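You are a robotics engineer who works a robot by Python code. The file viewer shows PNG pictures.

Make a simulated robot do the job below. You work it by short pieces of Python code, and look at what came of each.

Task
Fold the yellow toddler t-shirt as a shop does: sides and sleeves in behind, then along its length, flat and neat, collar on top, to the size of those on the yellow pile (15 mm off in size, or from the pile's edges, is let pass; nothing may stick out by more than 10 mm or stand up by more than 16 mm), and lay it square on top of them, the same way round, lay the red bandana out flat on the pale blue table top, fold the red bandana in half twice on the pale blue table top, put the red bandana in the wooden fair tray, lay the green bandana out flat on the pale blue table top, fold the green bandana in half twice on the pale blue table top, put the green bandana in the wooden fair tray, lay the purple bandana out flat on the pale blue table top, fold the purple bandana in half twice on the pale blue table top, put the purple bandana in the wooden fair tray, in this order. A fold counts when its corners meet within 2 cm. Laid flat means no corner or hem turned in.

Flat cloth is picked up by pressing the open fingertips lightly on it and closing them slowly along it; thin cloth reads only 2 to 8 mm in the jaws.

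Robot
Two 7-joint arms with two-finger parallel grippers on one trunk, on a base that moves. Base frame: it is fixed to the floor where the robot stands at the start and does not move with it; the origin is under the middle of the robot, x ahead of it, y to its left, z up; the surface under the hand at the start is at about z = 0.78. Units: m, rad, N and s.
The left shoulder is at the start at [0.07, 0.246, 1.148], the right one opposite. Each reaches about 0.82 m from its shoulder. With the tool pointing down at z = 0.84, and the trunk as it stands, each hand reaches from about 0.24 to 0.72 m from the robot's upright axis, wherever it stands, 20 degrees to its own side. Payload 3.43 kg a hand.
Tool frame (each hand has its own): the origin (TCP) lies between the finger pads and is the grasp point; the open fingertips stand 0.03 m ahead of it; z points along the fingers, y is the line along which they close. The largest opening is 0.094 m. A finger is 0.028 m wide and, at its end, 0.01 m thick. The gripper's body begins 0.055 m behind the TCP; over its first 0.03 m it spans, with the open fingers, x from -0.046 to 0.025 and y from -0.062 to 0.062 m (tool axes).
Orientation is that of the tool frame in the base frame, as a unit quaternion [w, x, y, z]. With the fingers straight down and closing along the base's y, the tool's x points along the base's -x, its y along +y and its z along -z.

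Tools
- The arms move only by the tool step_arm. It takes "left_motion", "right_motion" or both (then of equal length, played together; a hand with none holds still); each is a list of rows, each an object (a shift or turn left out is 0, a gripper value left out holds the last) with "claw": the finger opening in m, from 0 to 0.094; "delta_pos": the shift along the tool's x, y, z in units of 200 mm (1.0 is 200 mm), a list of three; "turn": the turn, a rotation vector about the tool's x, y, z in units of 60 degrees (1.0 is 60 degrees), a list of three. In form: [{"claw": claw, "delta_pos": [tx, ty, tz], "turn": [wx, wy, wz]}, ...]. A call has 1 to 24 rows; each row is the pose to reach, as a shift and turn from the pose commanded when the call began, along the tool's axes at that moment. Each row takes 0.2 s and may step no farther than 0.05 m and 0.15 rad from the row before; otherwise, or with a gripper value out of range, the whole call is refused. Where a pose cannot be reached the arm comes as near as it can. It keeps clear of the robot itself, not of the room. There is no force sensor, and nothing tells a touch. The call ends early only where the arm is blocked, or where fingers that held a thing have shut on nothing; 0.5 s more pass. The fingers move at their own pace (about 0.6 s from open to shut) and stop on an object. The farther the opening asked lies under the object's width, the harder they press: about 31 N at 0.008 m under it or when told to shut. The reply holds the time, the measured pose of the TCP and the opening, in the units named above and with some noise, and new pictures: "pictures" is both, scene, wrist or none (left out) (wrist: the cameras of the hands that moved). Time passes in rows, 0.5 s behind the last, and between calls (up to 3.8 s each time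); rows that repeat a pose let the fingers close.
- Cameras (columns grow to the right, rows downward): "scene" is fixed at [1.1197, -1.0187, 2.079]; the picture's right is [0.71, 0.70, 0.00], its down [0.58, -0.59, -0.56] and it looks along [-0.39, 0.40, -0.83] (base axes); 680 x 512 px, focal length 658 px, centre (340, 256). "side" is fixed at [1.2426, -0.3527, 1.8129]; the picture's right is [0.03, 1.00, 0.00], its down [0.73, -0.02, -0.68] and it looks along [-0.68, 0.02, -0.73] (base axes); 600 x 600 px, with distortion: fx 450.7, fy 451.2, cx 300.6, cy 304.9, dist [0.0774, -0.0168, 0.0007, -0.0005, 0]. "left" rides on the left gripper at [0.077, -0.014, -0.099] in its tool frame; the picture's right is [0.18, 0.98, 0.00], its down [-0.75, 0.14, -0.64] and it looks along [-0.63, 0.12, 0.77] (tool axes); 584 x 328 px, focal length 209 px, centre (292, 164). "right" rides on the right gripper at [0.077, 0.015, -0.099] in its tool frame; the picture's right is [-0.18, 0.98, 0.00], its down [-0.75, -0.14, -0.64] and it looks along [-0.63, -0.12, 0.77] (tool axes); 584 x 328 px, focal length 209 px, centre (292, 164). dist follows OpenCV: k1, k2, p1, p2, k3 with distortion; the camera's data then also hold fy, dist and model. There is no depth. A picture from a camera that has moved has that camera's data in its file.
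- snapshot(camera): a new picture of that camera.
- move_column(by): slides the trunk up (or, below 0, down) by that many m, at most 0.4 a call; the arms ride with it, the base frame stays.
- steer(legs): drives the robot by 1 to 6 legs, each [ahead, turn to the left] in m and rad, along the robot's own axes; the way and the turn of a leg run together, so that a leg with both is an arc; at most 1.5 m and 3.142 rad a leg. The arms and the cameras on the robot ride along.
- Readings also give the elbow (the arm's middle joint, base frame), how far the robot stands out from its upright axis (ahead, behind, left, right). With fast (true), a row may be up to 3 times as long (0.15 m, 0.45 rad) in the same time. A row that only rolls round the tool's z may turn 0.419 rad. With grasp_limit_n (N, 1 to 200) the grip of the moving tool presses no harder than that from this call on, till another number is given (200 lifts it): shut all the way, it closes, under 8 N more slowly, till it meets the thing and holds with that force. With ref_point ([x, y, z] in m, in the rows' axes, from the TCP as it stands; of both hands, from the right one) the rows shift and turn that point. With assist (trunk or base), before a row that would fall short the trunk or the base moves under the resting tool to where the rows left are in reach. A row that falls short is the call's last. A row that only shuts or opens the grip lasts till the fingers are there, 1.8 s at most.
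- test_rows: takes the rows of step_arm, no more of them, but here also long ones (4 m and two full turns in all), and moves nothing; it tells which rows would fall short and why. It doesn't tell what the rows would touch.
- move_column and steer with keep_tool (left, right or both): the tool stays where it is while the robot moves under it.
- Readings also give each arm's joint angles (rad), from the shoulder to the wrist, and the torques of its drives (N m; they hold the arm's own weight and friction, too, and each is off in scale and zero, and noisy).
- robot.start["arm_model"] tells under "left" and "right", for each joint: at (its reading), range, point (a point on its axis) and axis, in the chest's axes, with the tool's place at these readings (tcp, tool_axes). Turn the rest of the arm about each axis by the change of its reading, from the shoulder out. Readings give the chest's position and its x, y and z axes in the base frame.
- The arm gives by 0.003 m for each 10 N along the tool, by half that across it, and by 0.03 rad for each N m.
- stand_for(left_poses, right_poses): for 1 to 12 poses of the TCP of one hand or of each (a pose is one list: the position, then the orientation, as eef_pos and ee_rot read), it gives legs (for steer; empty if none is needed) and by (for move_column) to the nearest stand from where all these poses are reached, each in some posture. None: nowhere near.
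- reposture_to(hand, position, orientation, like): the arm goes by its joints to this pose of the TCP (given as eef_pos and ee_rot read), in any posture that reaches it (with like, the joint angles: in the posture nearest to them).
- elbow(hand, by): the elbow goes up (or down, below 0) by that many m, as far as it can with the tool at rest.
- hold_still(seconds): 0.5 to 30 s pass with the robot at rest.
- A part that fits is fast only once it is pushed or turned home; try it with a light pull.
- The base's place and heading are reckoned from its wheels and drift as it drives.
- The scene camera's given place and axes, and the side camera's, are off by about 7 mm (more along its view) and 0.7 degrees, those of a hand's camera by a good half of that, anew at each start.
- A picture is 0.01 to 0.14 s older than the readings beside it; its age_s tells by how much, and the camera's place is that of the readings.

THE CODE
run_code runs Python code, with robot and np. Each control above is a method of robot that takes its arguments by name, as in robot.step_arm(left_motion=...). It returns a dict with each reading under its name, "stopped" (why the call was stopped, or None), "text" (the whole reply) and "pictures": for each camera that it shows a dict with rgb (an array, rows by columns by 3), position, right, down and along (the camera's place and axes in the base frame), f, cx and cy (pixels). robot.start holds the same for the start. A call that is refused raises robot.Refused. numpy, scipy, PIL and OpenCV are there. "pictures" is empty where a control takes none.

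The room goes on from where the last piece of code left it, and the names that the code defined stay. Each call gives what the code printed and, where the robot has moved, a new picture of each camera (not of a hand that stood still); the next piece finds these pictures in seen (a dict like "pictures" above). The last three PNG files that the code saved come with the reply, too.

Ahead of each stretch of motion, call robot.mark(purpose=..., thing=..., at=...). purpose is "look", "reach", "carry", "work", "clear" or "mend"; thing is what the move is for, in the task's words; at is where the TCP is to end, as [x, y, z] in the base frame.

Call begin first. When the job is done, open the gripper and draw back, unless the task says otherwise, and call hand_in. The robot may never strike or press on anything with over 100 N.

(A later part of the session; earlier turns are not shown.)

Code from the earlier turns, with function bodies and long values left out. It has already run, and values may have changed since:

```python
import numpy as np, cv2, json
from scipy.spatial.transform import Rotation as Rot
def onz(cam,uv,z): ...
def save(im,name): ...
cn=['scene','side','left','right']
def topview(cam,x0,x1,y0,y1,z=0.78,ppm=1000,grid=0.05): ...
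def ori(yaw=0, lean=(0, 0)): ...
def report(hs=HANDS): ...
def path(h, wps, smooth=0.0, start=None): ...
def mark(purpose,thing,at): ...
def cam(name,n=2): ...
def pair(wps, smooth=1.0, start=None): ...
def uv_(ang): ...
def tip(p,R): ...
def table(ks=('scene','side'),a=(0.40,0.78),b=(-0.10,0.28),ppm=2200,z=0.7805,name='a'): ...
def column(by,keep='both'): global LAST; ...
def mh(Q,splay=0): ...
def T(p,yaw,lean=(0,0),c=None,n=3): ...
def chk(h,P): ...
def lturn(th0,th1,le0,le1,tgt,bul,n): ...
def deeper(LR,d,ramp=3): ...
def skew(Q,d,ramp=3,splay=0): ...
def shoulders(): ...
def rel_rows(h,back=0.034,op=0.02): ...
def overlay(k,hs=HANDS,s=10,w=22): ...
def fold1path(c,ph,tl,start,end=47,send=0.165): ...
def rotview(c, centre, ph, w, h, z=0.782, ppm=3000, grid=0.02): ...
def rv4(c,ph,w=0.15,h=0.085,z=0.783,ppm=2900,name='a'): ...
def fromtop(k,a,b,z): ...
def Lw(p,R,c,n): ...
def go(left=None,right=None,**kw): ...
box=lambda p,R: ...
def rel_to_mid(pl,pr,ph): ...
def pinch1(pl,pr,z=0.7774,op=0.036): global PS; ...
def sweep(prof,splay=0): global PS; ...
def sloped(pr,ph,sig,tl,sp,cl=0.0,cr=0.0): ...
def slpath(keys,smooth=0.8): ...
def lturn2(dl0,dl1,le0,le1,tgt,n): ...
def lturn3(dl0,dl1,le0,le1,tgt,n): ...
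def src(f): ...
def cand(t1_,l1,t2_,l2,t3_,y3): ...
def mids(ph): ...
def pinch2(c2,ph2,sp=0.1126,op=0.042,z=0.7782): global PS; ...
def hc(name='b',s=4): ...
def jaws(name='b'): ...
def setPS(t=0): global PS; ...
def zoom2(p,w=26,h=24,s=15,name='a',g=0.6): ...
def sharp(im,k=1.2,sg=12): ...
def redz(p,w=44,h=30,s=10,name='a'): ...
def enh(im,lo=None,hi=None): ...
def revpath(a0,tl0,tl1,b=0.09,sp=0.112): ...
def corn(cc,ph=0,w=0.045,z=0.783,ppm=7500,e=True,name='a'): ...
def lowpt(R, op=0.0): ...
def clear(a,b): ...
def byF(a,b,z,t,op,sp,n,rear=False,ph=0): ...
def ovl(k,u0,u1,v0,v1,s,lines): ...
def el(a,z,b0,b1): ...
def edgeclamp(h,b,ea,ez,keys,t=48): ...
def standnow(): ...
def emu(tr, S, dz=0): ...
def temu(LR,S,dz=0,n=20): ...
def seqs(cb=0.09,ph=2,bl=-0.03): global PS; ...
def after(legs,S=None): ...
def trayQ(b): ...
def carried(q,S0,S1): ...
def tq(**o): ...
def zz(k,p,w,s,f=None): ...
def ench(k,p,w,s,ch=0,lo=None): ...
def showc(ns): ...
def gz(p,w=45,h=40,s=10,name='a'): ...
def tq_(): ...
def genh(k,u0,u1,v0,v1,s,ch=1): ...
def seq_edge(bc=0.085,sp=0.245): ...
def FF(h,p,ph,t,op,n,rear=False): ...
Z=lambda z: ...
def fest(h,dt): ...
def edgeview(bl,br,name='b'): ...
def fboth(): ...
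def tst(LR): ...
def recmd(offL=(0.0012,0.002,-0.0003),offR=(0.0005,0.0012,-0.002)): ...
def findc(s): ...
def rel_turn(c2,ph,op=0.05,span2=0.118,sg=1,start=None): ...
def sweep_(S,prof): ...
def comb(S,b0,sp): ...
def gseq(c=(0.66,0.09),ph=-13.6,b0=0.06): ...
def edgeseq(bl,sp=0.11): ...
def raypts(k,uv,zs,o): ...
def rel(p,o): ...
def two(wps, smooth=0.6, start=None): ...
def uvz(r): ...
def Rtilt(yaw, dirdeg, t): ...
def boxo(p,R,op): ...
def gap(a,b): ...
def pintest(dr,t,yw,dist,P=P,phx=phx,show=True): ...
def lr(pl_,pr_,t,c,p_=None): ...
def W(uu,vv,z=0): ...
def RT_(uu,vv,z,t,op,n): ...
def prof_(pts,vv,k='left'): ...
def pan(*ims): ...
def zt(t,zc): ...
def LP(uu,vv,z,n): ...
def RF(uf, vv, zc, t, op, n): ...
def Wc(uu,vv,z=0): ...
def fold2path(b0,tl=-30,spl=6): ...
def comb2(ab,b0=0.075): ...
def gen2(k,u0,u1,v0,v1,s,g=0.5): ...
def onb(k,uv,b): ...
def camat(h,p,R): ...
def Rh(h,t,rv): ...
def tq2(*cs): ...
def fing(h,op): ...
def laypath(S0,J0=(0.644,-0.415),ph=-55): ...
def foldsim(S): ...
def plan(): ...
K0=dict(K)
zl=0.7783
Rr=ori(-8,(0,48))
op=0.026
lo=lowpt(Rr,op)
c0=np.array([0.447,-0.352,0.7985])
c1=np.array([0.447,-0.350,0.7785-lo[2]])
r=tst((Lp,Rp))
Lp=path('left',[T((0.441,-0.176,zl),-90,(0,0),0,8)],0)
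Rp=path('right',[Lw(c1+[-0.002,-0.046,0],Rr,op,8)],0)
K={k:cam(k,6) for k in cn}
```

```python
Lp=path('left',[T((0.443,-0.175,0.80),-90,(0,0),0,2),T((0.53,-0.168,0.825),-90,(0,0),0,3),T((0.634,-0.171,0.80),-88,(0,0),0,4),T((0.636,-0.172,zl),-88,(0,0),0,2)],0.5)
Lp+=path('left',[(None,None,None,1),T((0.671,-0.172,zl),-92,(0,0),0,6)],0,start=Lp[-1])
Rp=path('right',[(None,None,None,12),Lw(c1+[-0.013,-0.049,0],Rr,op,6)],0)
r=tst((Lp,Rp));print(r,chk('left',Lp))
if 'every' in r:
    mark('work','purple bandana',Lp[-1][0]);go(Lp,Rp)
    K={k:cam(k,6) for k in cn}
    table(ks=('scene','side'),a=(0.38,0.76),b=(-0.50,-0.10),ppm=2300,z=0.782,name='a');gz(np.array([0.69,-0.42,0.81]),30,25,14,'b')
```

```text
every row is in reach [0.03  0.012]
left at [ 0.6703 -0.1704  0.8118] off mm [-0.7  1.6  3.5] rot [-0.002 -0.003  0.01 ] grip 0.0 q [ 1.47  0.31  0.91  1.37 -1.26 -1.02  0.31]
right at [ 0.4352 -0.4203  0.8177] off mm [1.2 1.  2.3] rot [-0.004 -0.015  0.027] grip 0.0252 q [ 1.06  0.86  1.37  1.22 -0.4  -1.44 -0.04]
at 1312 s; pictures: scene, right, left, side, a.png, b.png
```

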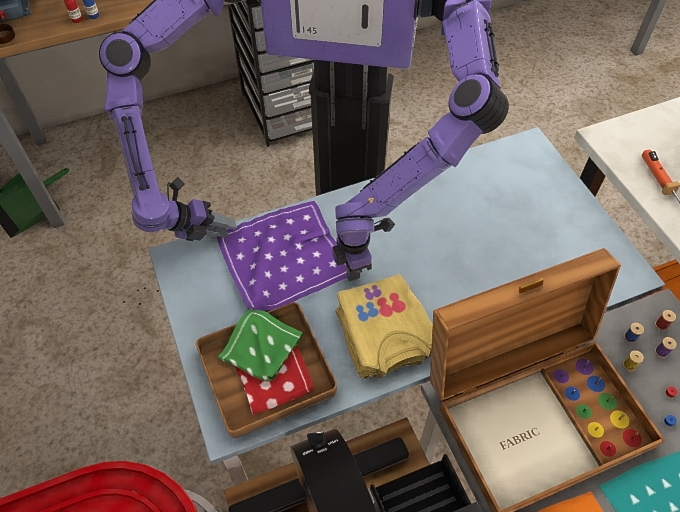

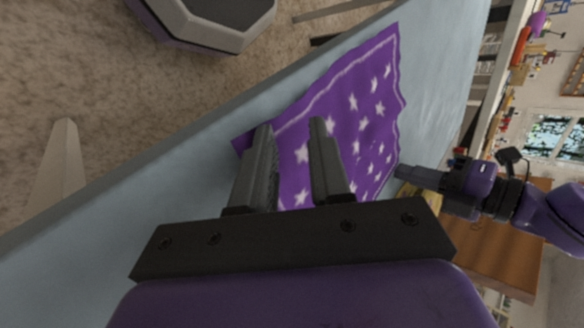

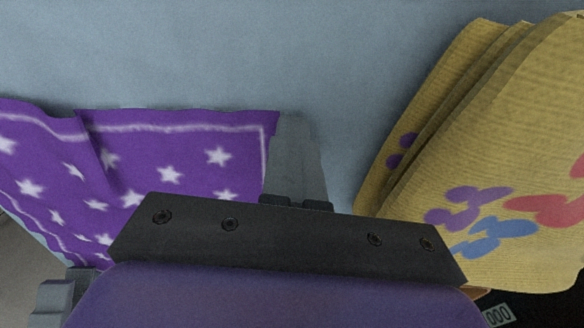

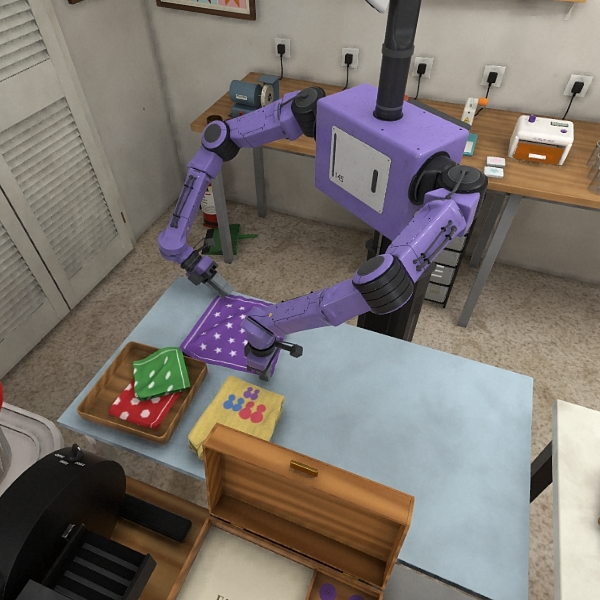

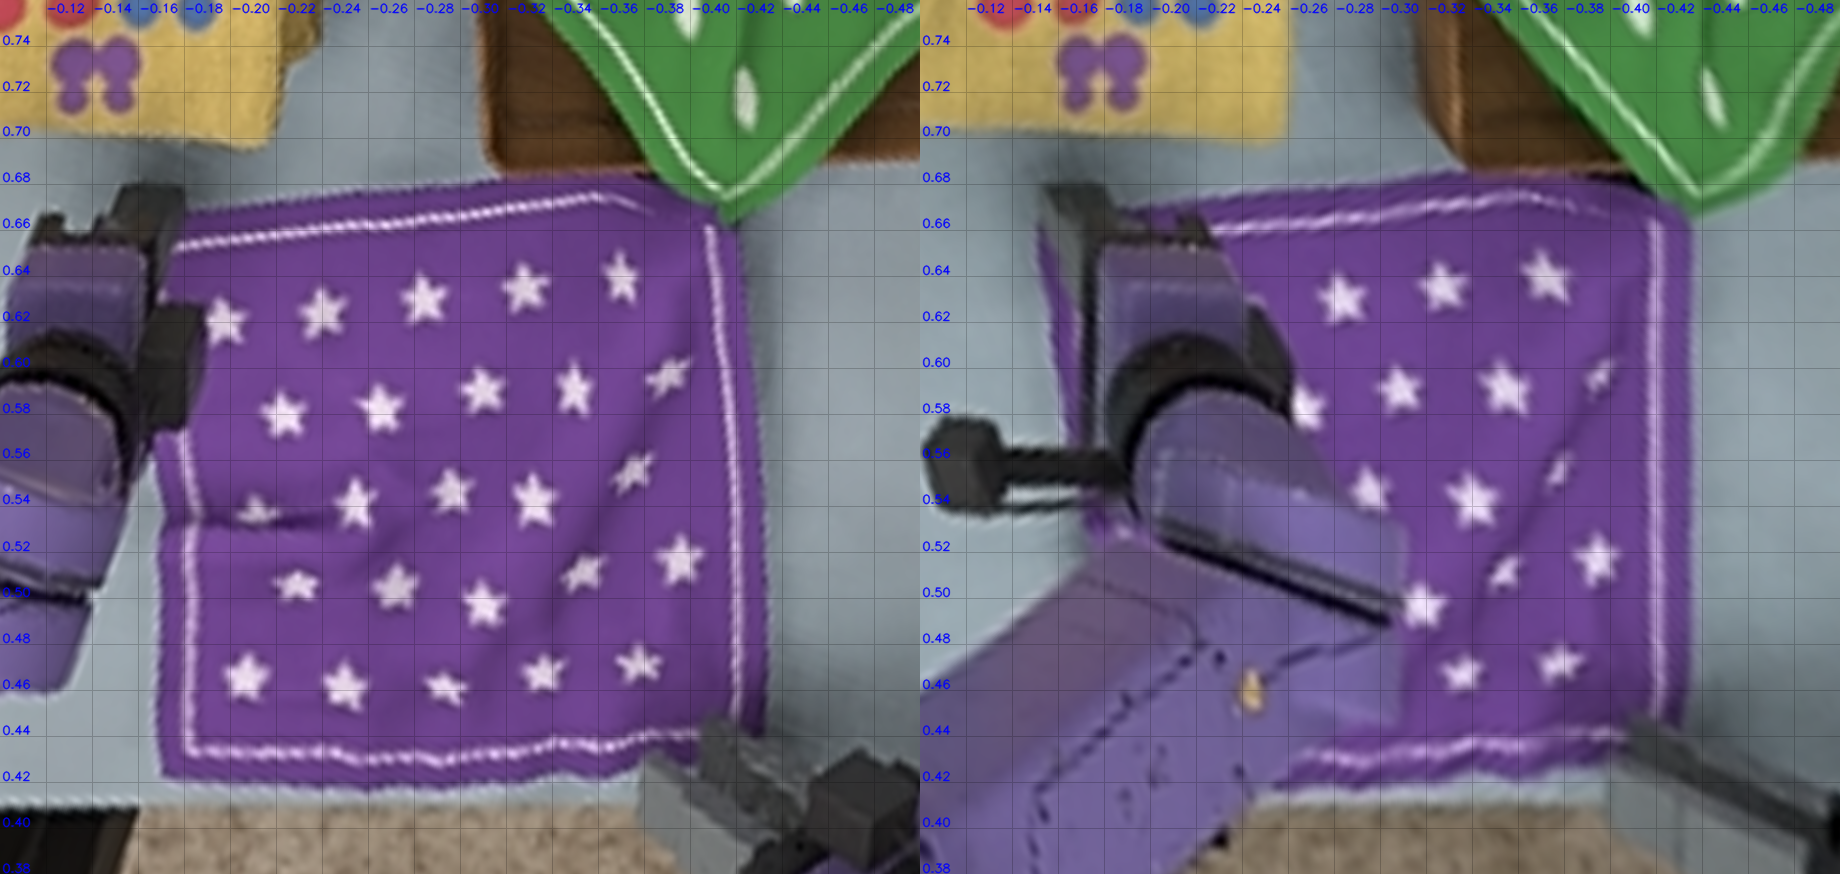

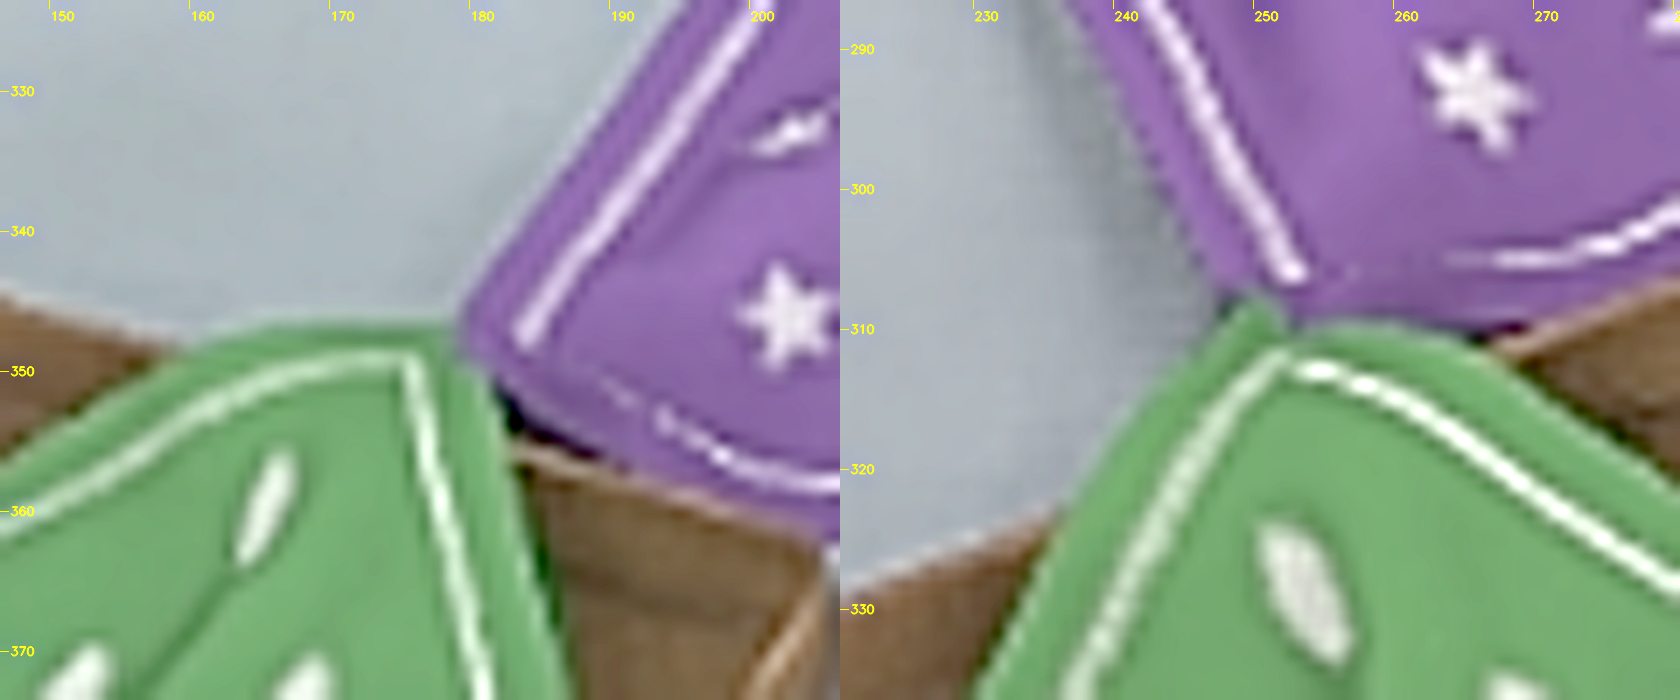

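```python
print('green tip',tq(side=(179.3,347),scene=(250,307.7)),'purple stripe',tq(side=(184,347.7),scene=(253,306.3)),'green stripe',tq(side=(175.7,348.8),scene=(252.3,311.7)))
print('star1',tq(side=(202.5,346.5),scene=(266,293.3)))
save(pan(topview(K['left'],0.46,0.72,-0.27,-0.13,0.781,3500,0.01),topview(K['scene'],0.46,0.72,-0.27,-0.13,0.781,3500,0.01)),'a')
```

```text
green tip (array([ 0.68  , -0.4184,  0.8117]), [1.7, 1.7]) purple stripe (array([ 0.6726, -0.4105,  0.8021]), [1.0, 1.0]) green stripe (array([ 0.6967, -0.4174,  0.8226]), [0.5, 0.5])
star1 (array([ 0.6432, -0.3715,  0.7896]), [0.8, 0.8])
at 1312 s; pictures: a.png
```

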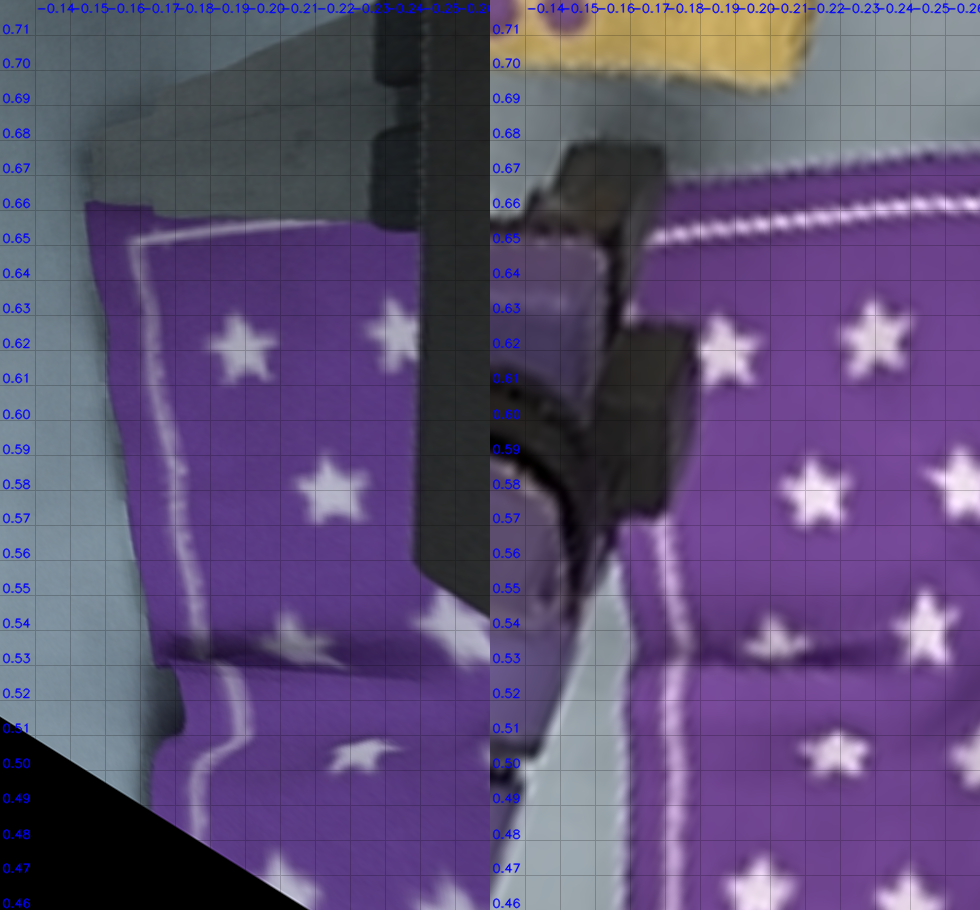

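```python
Rp=path('right',[Lw(c1+[-0.013,-0.052,0.02],Rr,op,2),T((0.52,-0.44,0.845),30,(0,38),0.012,6),T((0.665,-0.455,0.838),85,(8,30),0.0,9)],0.6)
Lp=path('left',[T((0.668,-0.172,0.795),-90,(0,0),0,2),T((0.634,-0.175,0.795),-88,(0,0),0,2),T((0.632,-0.175,zl),-88,(0,0),0,2),(None,None,None,1),T((0.654,-0.180,zl),-92,(0,0),0,6)],0)
r=tst((Lp,Rp));print(r,chk('right',Rp))
if 'every' in r:
    mark('work','purple bandana',Lp[-1][0]);go(Lp,Rp)
    K={k:cam(k,6) for k in cn}
    table(ks=('scene','side'),a=(0.38,0.76),b=(-0.50,-0.10),ppm=2300,z=0.782,name='a');save(pan(genh('right',170,400,60,215,7,1)),'b')
```

```text
right hand would fall short: row 16, 17 (row 16: the arm is stretched; short by 0.014 m and 0.087 rad; the last pose is in reach with the trunk moved by -0.05 m; with assist the robot looks for a place from which the rows are in reach) [0.016 0.114]
at 1312 s; pictures: scene, side
```

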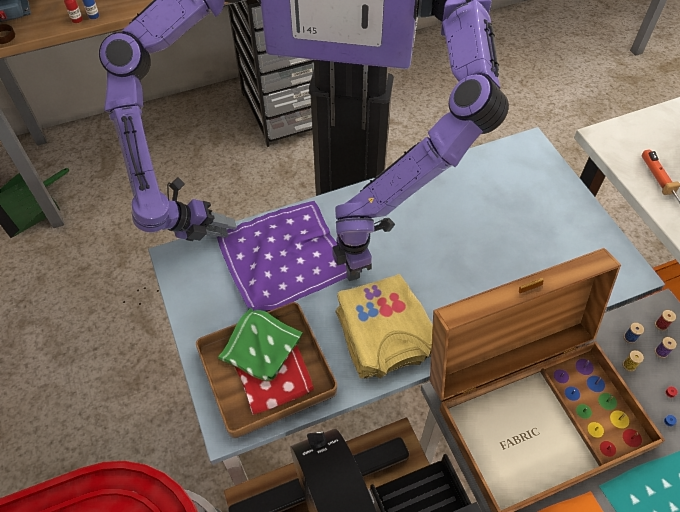

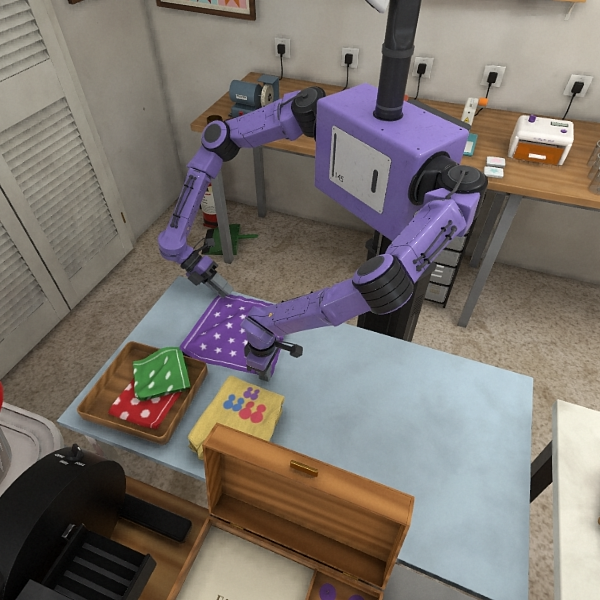

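```python
Rp=path('right',[Lw(c1+[-0.013,-0.052,0.02],Rr,op,2),T((0.52,-0.435,0.845),30,(18,34),0.012,7),T((0.652,-0.435,0.832),82,(48,8),0.0,10)],0.6)
r=tst((Lp,Rp));print(r,chk('right',Rp))
if 'every' in r:
    mark('work','purple bandana',Lp[-1][0]);go(Lp,Rp)
    K={k:cam(k,6) for k in cn}
    table(ks=('scene','side'),a=(0.38,0.76),b=(-0.50,-0.10),ppm=2300,z=0.782,name='a');save(pan(genh('right',170,400,60,215,7,1)),'b')
```

```text
every row is in reach [0.013 0.129]
left at [ 0.6542 -0.1785  0.8114] off mm [0.2 1.5 3.1] rot [ 0.001 -0.003  0.008] grip 0.0 q [ 1.48  0.28  0.9   1.4  -1.27 -1.02  0.36]
right at [ 0.6292 -0.4324  0.852 ] off mm [-0.5  6.3  0.2] rot [-0.003 -0.008  0.025] grip 0.0 q [ 0.98  0.78  1.57  1.44 -1.97 -0.3  -1.1 ]
at 1316 s; pictures: scene, right, left, side, a.png, b.png
```

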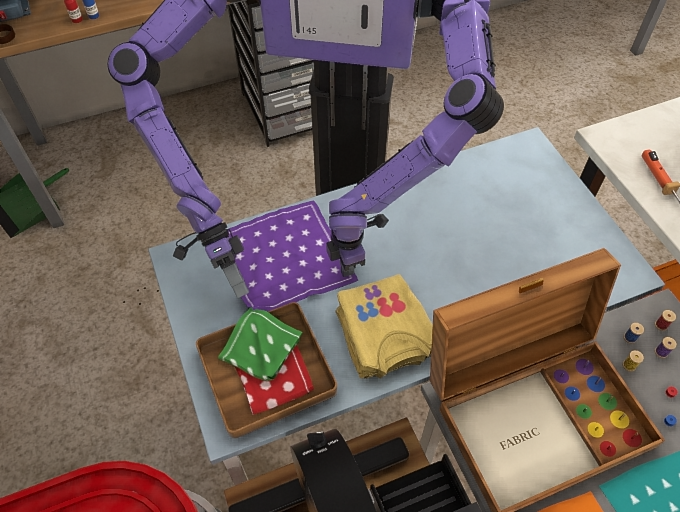

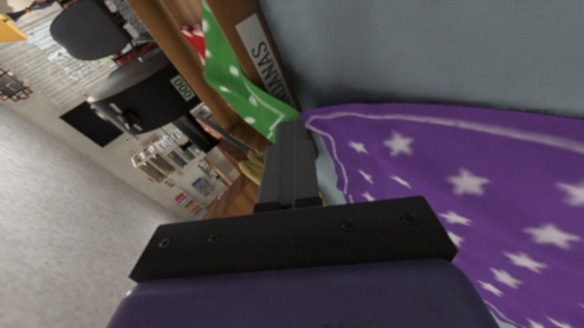

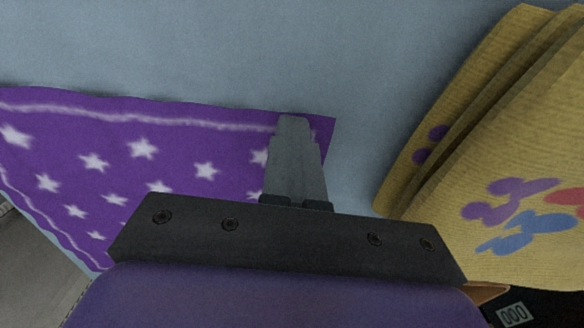

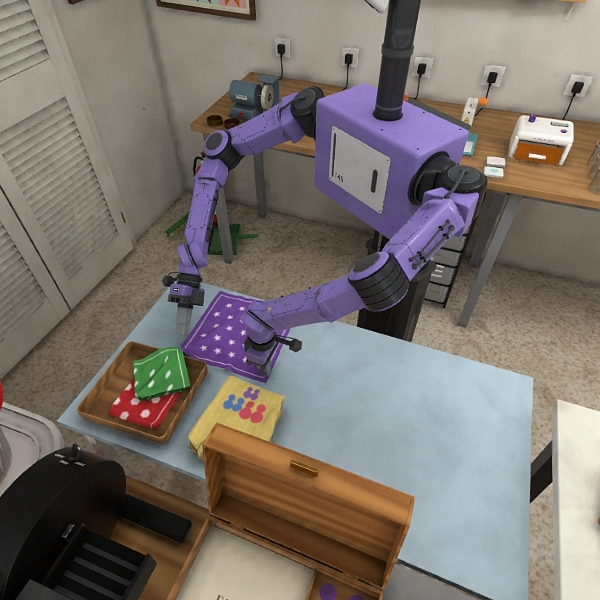

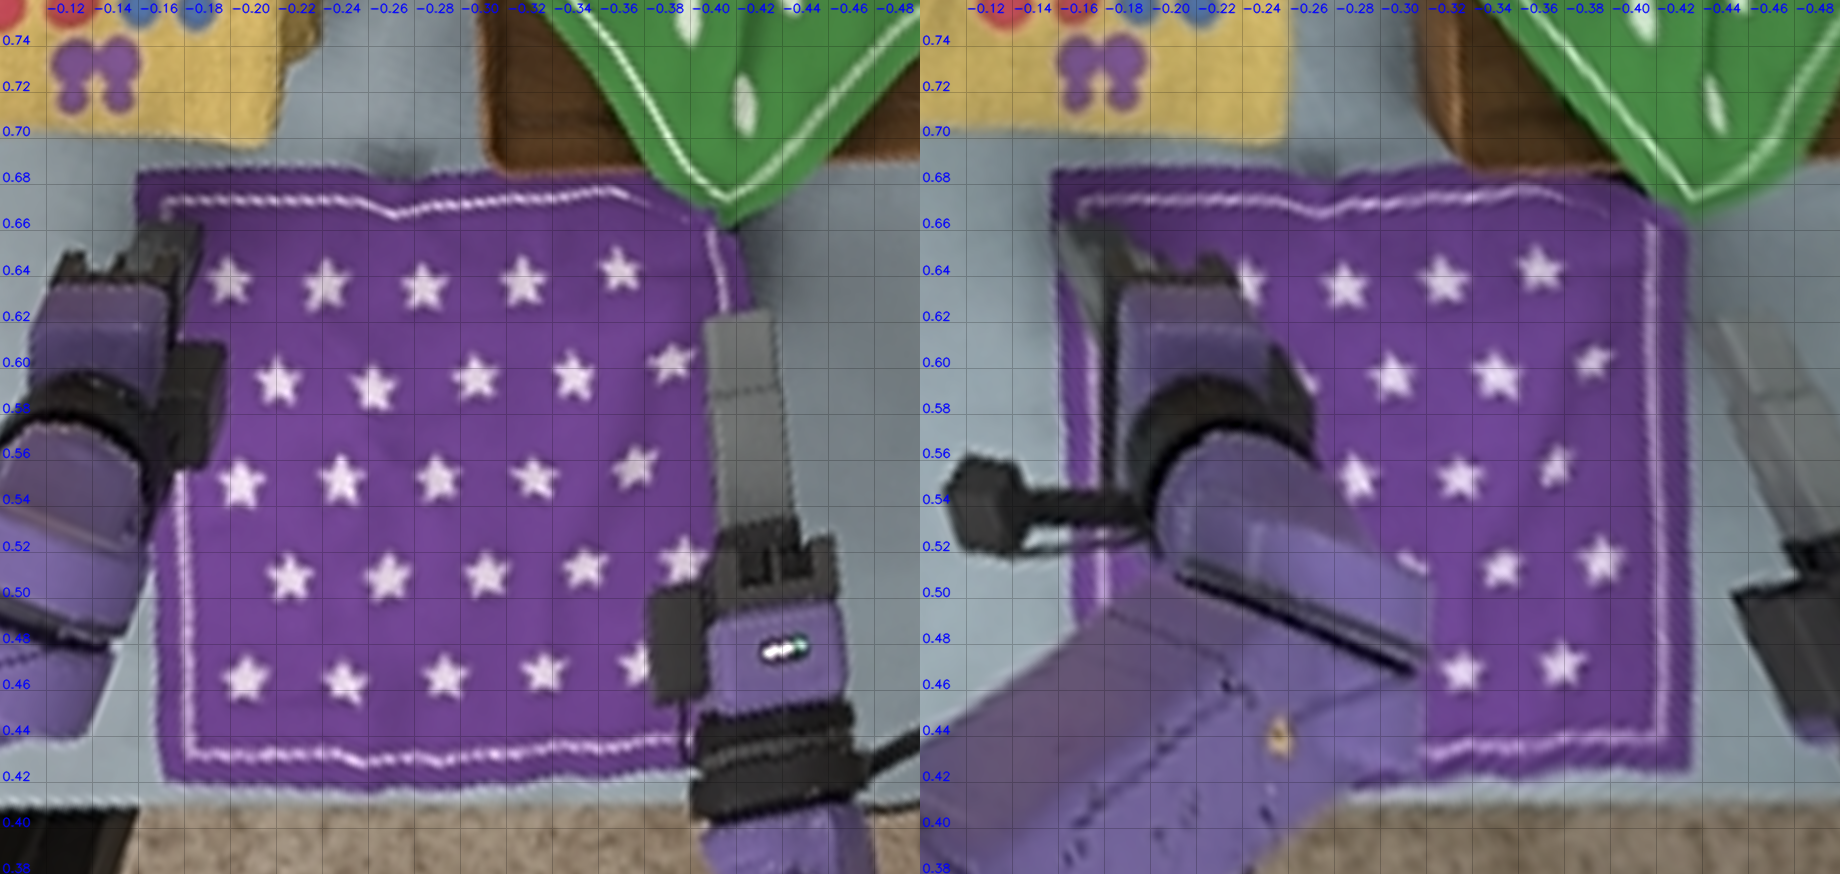

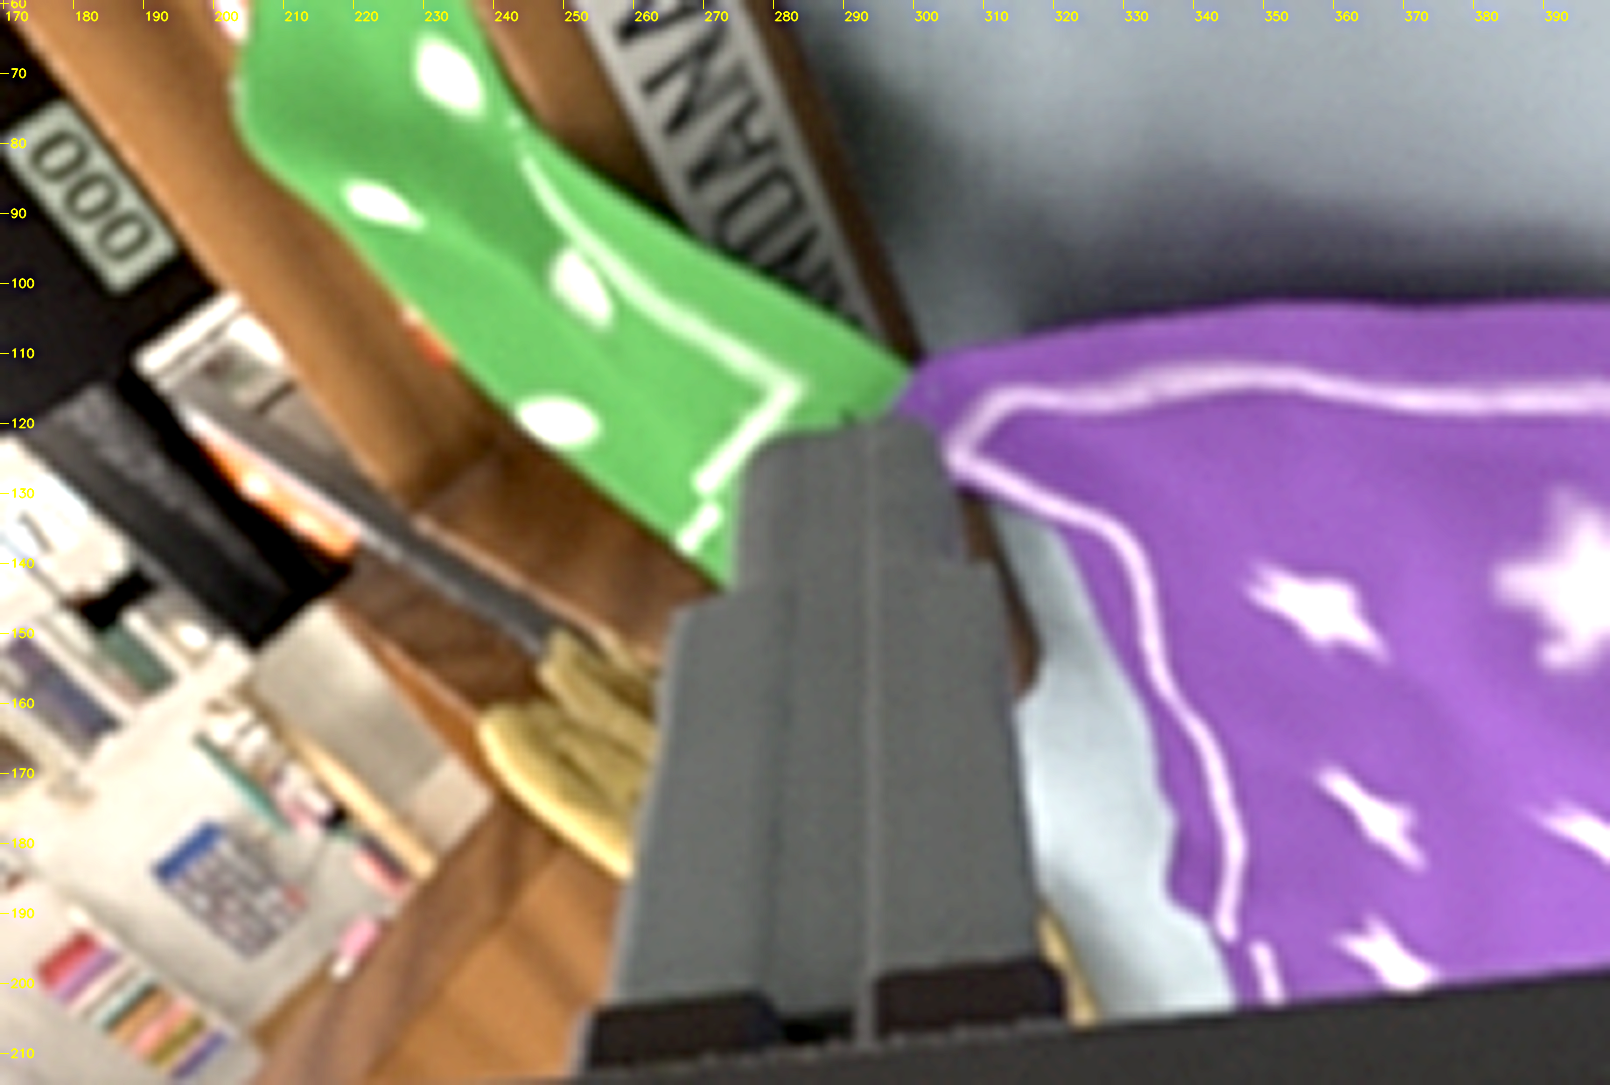

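```python
save(np.vstack([np.hstack([topview(KK[k],0.66,0.88,-0.54,-0.31,0.805,3300,0.01) for KK in(K0,K)]) for k in('scene','side')]),'a')
```

```text
at 1316 s; pictures: a.png
```

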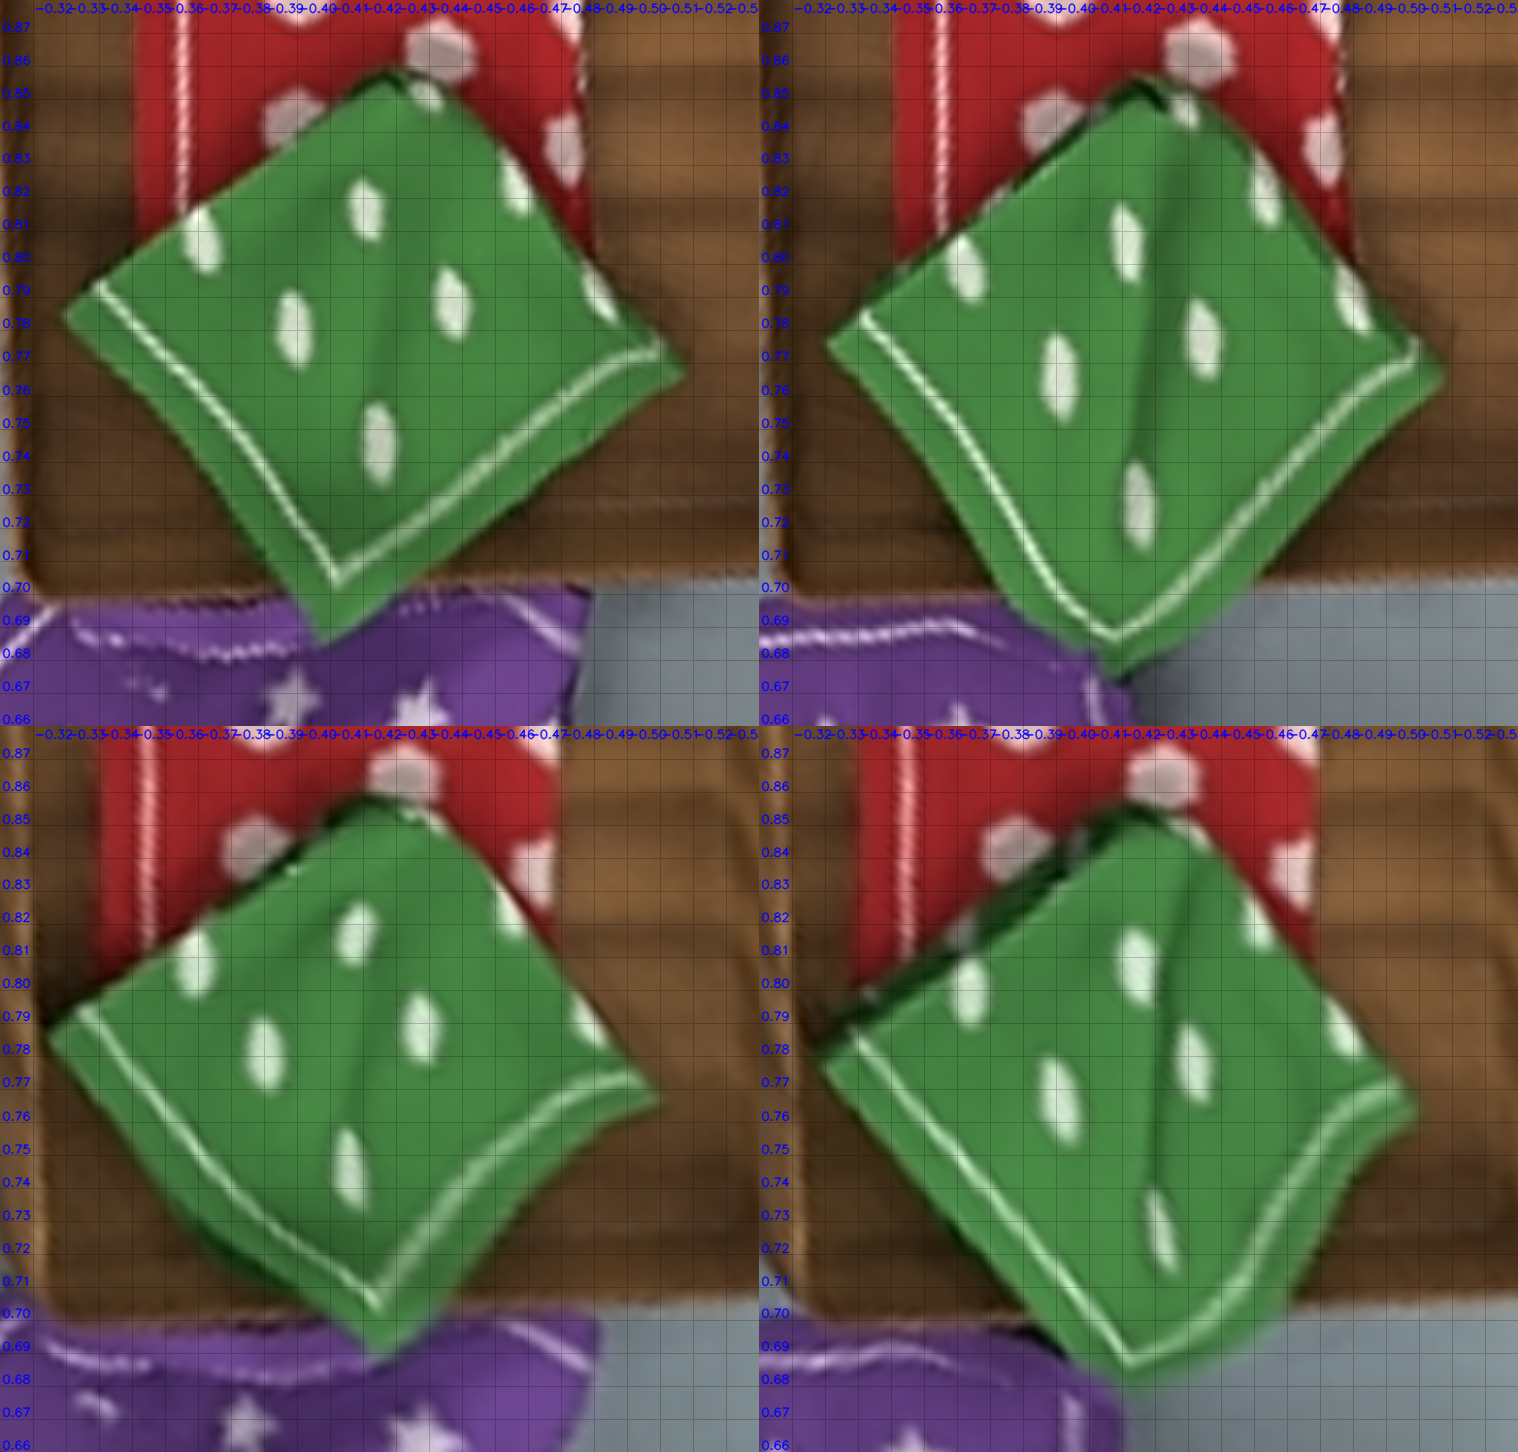

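```python
Rg=Rtilt(78,-12,44) if False else None
def tiltR(h,ph,t):
    u,v=uv_(ph);return Rot.from_rotvec(-v*np.radians(t)).as_matrix()@ori(ph-90 if h=='left' else ph+90)
Rg=tiltR('right',-8,46);lo=lowpt(Rg);print(lo)
def at(p): return np.array(p)-lo
pc=np.array([0.806,-0.425,0])
Rp=path('right',[Lw(np.array([0.69,-0.43,0.868]),Rg,0,3),Lw(at(pc+[-0.03,0,0.845]),Rg,0,4),Lw(at(pc+Z(0.812)),Rg,0,3)],0.6)
Rp+=path('right',[Lw(at(pc+Z(0.7915)),Rg,0,3),(None,None,None,1)],0,start=Rp[-1])
Lp=path('left',[T((0.652,-0.18,0.80),-91,(0,0),0,2),T((0.61,-0.18,0.825),-90,(0,0),0.02,3),T((0.553,-0.183,0.825),-90,(0,0),0.044,4)],0.5)
r=tst((Lp,Rp));print(r,chk('right',Rp))
if 'every' in r:
    mark('work','purple bandana',Rp[-1][0]);go(Lp,Rp);K1=dict(K)
    K={k:cam(k,4) for k in cn};save(pan(genh('right',170,420,40,215,6,1)),'b')
```

```text
[-0.0069523   0.00097708 -0.0059514 ]
right hand would fall short: row 13, 14 (row 13: the arm is stretched; short by 0.007 m and 0.0 rad; the last pose is in reach with the trunk moved by -0.15 m; with assist the robot looks for a place from which the rows are in reach) [0.024 0.083]
at 1316 s; pictures: scene, side
```

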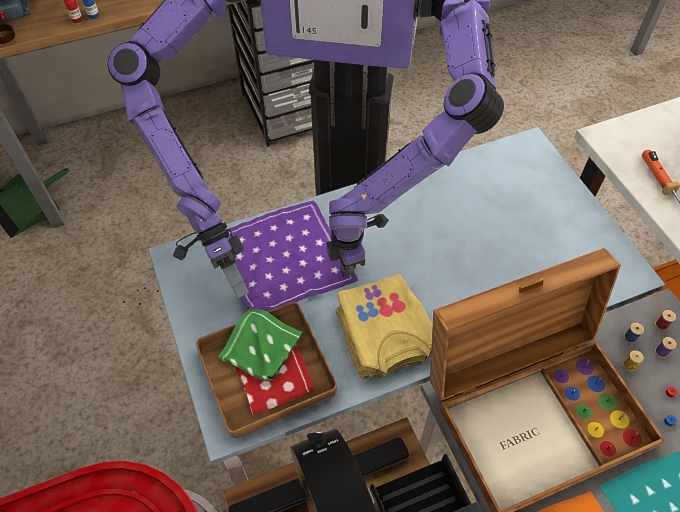

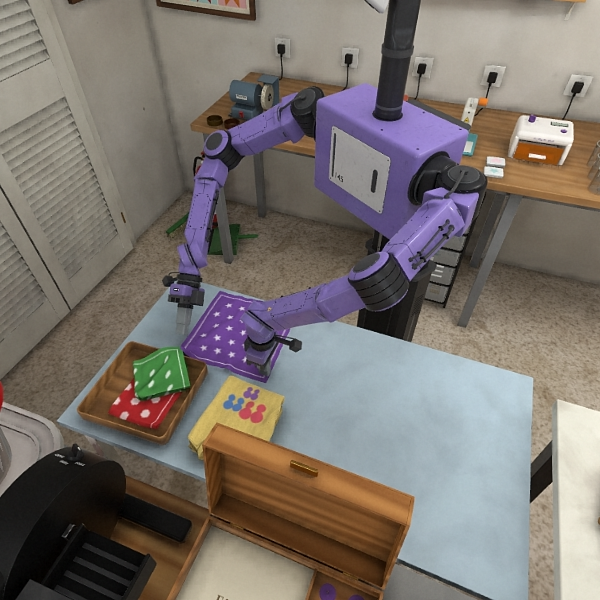

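```python
Rg=tiltR('right',-8,29);lo=lowpt(Rg);pc=np.array([0.800,-0.425,0])
Rp=path('right',[Lw(np.array([0.69,-0.43,0.868]),tiltR('right',-8,40),0,3),Lw(at(pc+[-0.03,0,0.848]),Rg,0,4),Lw(at(pc+Z(0.812)),Rg,0,3)],0.6)
Rp+=path('right',[Lw(at(pc+Z(0.7915)),Rg,0,3),(None,None,None,1)],0,start=Rp[-1])
S=standnow()[:3];n=len(Rp);Lq=Lp+[Lp[-1]]*(n-len(Lp))
for dz in(-0.10,-0.13):
    print(dz,temu((Lq,Rp),S,dz,n=14))
    Q1=pair([((0.553,-0.295,0.778),0,0.225,0,0.03,1),((0.63,-0.295,0.912),0,0.225,30,0,3),((0.72,-0.295,0.925),0,0.225,52,0,3),((0.63,-0.295,0.87),0,0.225,50,0,2),((0.55,-0.295,0.795),0,0.225,47,0,2),((0.52,-0.295,0.80),0,0.225,47,0,1),((0.55,-0.295,0.85),-30,0.18,6,0,3),((0.62,-0.295,0.80),-90,0.11,0,0,4)],0,start=[0.553,-0.295,0.82,0,0.225,0,0.03])
    print(temu(mh(Q1,0.3),S,dz,n=24))
print(np.array(box(Rp[-1][0],Rp[-1][1])).min(0),src(boxo))
```

```text
-0.1 every row is in reach
every row is in reach
-0.13 every row is in reach
every row is in reach
[ 0.69420996 -0.51096195  0.784604  ] def boxo(p,R,op):
    B=[p+R@np.array([x,y,z]) for x in np.linspace(-0.046,0.025,6) for y in np.linspace(-0.062,0.062,9) for z in(-0.055,-0.07,-0.085,-0.11)]
    B+=[p+R@np.array([0.077+x,y,-0.099]) for x in(-0.012,0.012) for y in (-0.045,0,0.045)]
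    B+=[p+R@np.array([x,s*(op/2+w),z]) for x in(-0.014,0,0.014) for s in(-1,1) for z,ws in((0.03,(0,0.01)),(0.01,(0,0.014)),(-0.01,(0,0.018)),(-0.035,(0,0.022))) for w in ws]
    return np.array(B)
at 1316 s; pictures: scene, side
```

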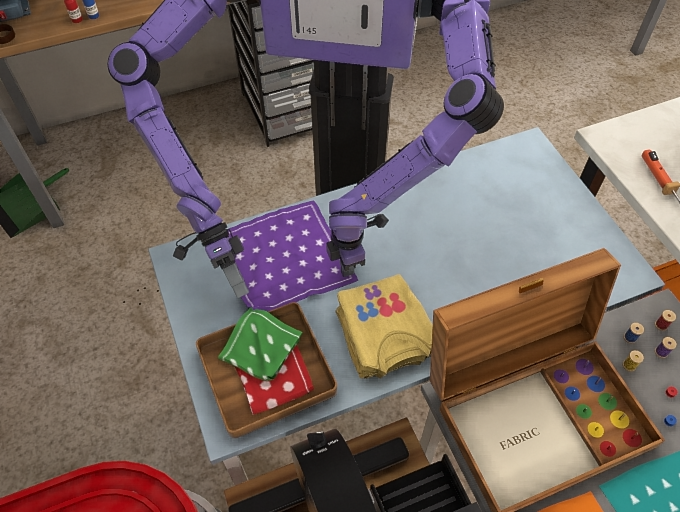

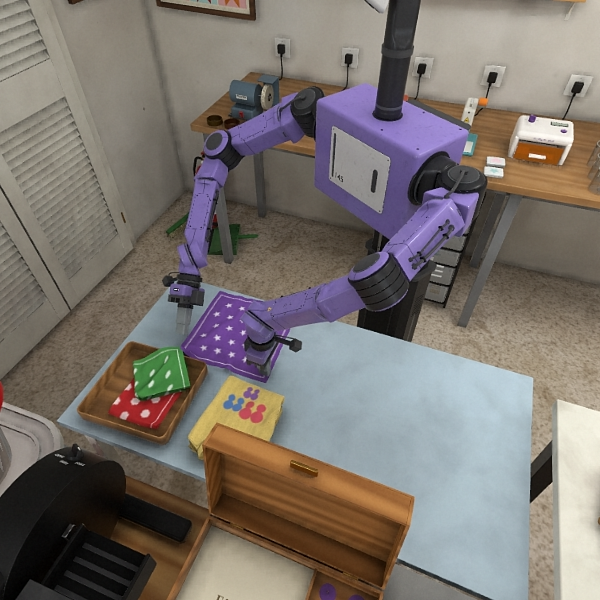

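```python
Ra=path('right',[Lw(np.array([0.67,-0.433,0.862]),tiltR('right',-8,44),0,3),Lw(np.array([0.72,-0.43,0.872]),tiltR('right',-8,38),0,6)],0.6)
r=tst((Lp,Ra));print(r)
mark('reach','purple bandana',tip(at(pc+Z(0.7915)),Rg));go(Lp,Ra)
column(-0.12);report()
```

```text
every row is in reach
left at [ 0.5527 -0.1825  0.8578] off mm [-0.3  0.5  2.8] rot [-0.002 -0.006  0.006] grip 0.0438 q [ 1.64  0.21  0.88  1.73 -1.35 -1.04  0.78]
right at [ 0.6999 -0.4196  0.8964] off mm [-1.8  7.9  0.8] rot [-0.007 -0.008  0.029] grip 0.0 q [ 1.06  0.52  1.71  1.32 -2.1  -0.86 -0.78]
[0.1792, -0.0738, 1.1398] None
left at [ 0.5529 -0.1829  0.858 ] off mm [-0.1  0.1  3. ] rot [-0.002 -0.003  0.006] grip 0.0438 q [ 1.9   0.31  0.99  1.92 -1.08 -1.21  0.78]
right at [ 0.7005 -0.42    0.8972] off mm [-1.2  7.5  1.6] rot [-0.007 -0.008  0.029] grip 0.0 q [ 1.21  0.61  1.8   1.52 -1.89 -1.14 -0.72]
at 1321 s; pictures: scene, right, left, side
```

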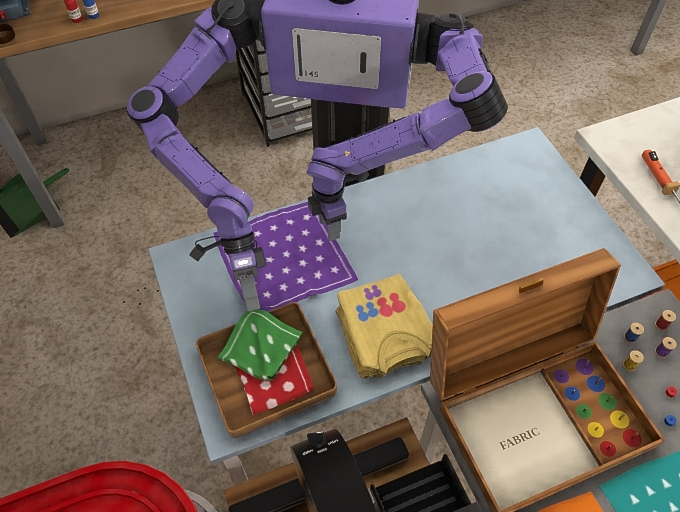

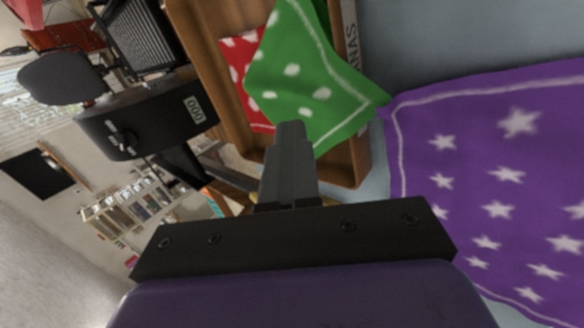

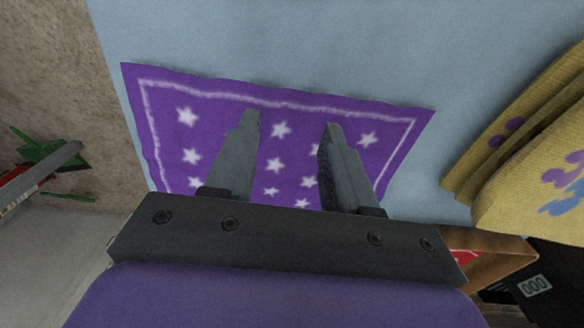

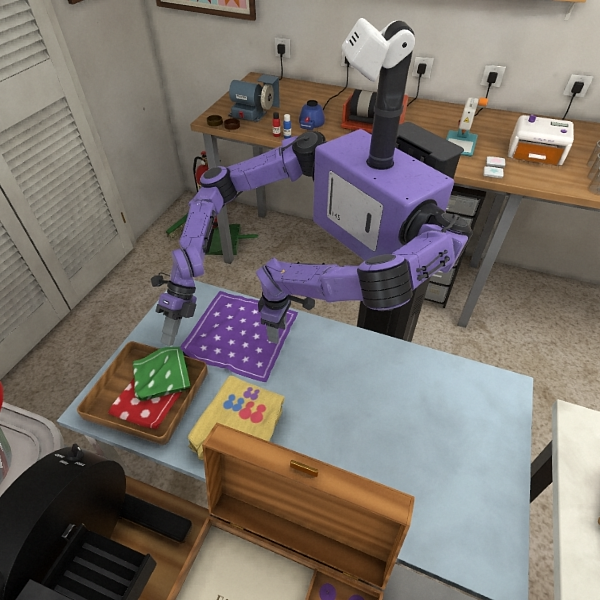

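```python
K={k:cam(k,8) for k in cn}
save(gen2('right',270,420,0,150,8,0.7),'a');save(topview(K['right'],0.66,0.80,-0.53,-0.37,0.815,6000,0.01),'b')
```

```text
at 1321 s; pictures: a.png, b.png
```

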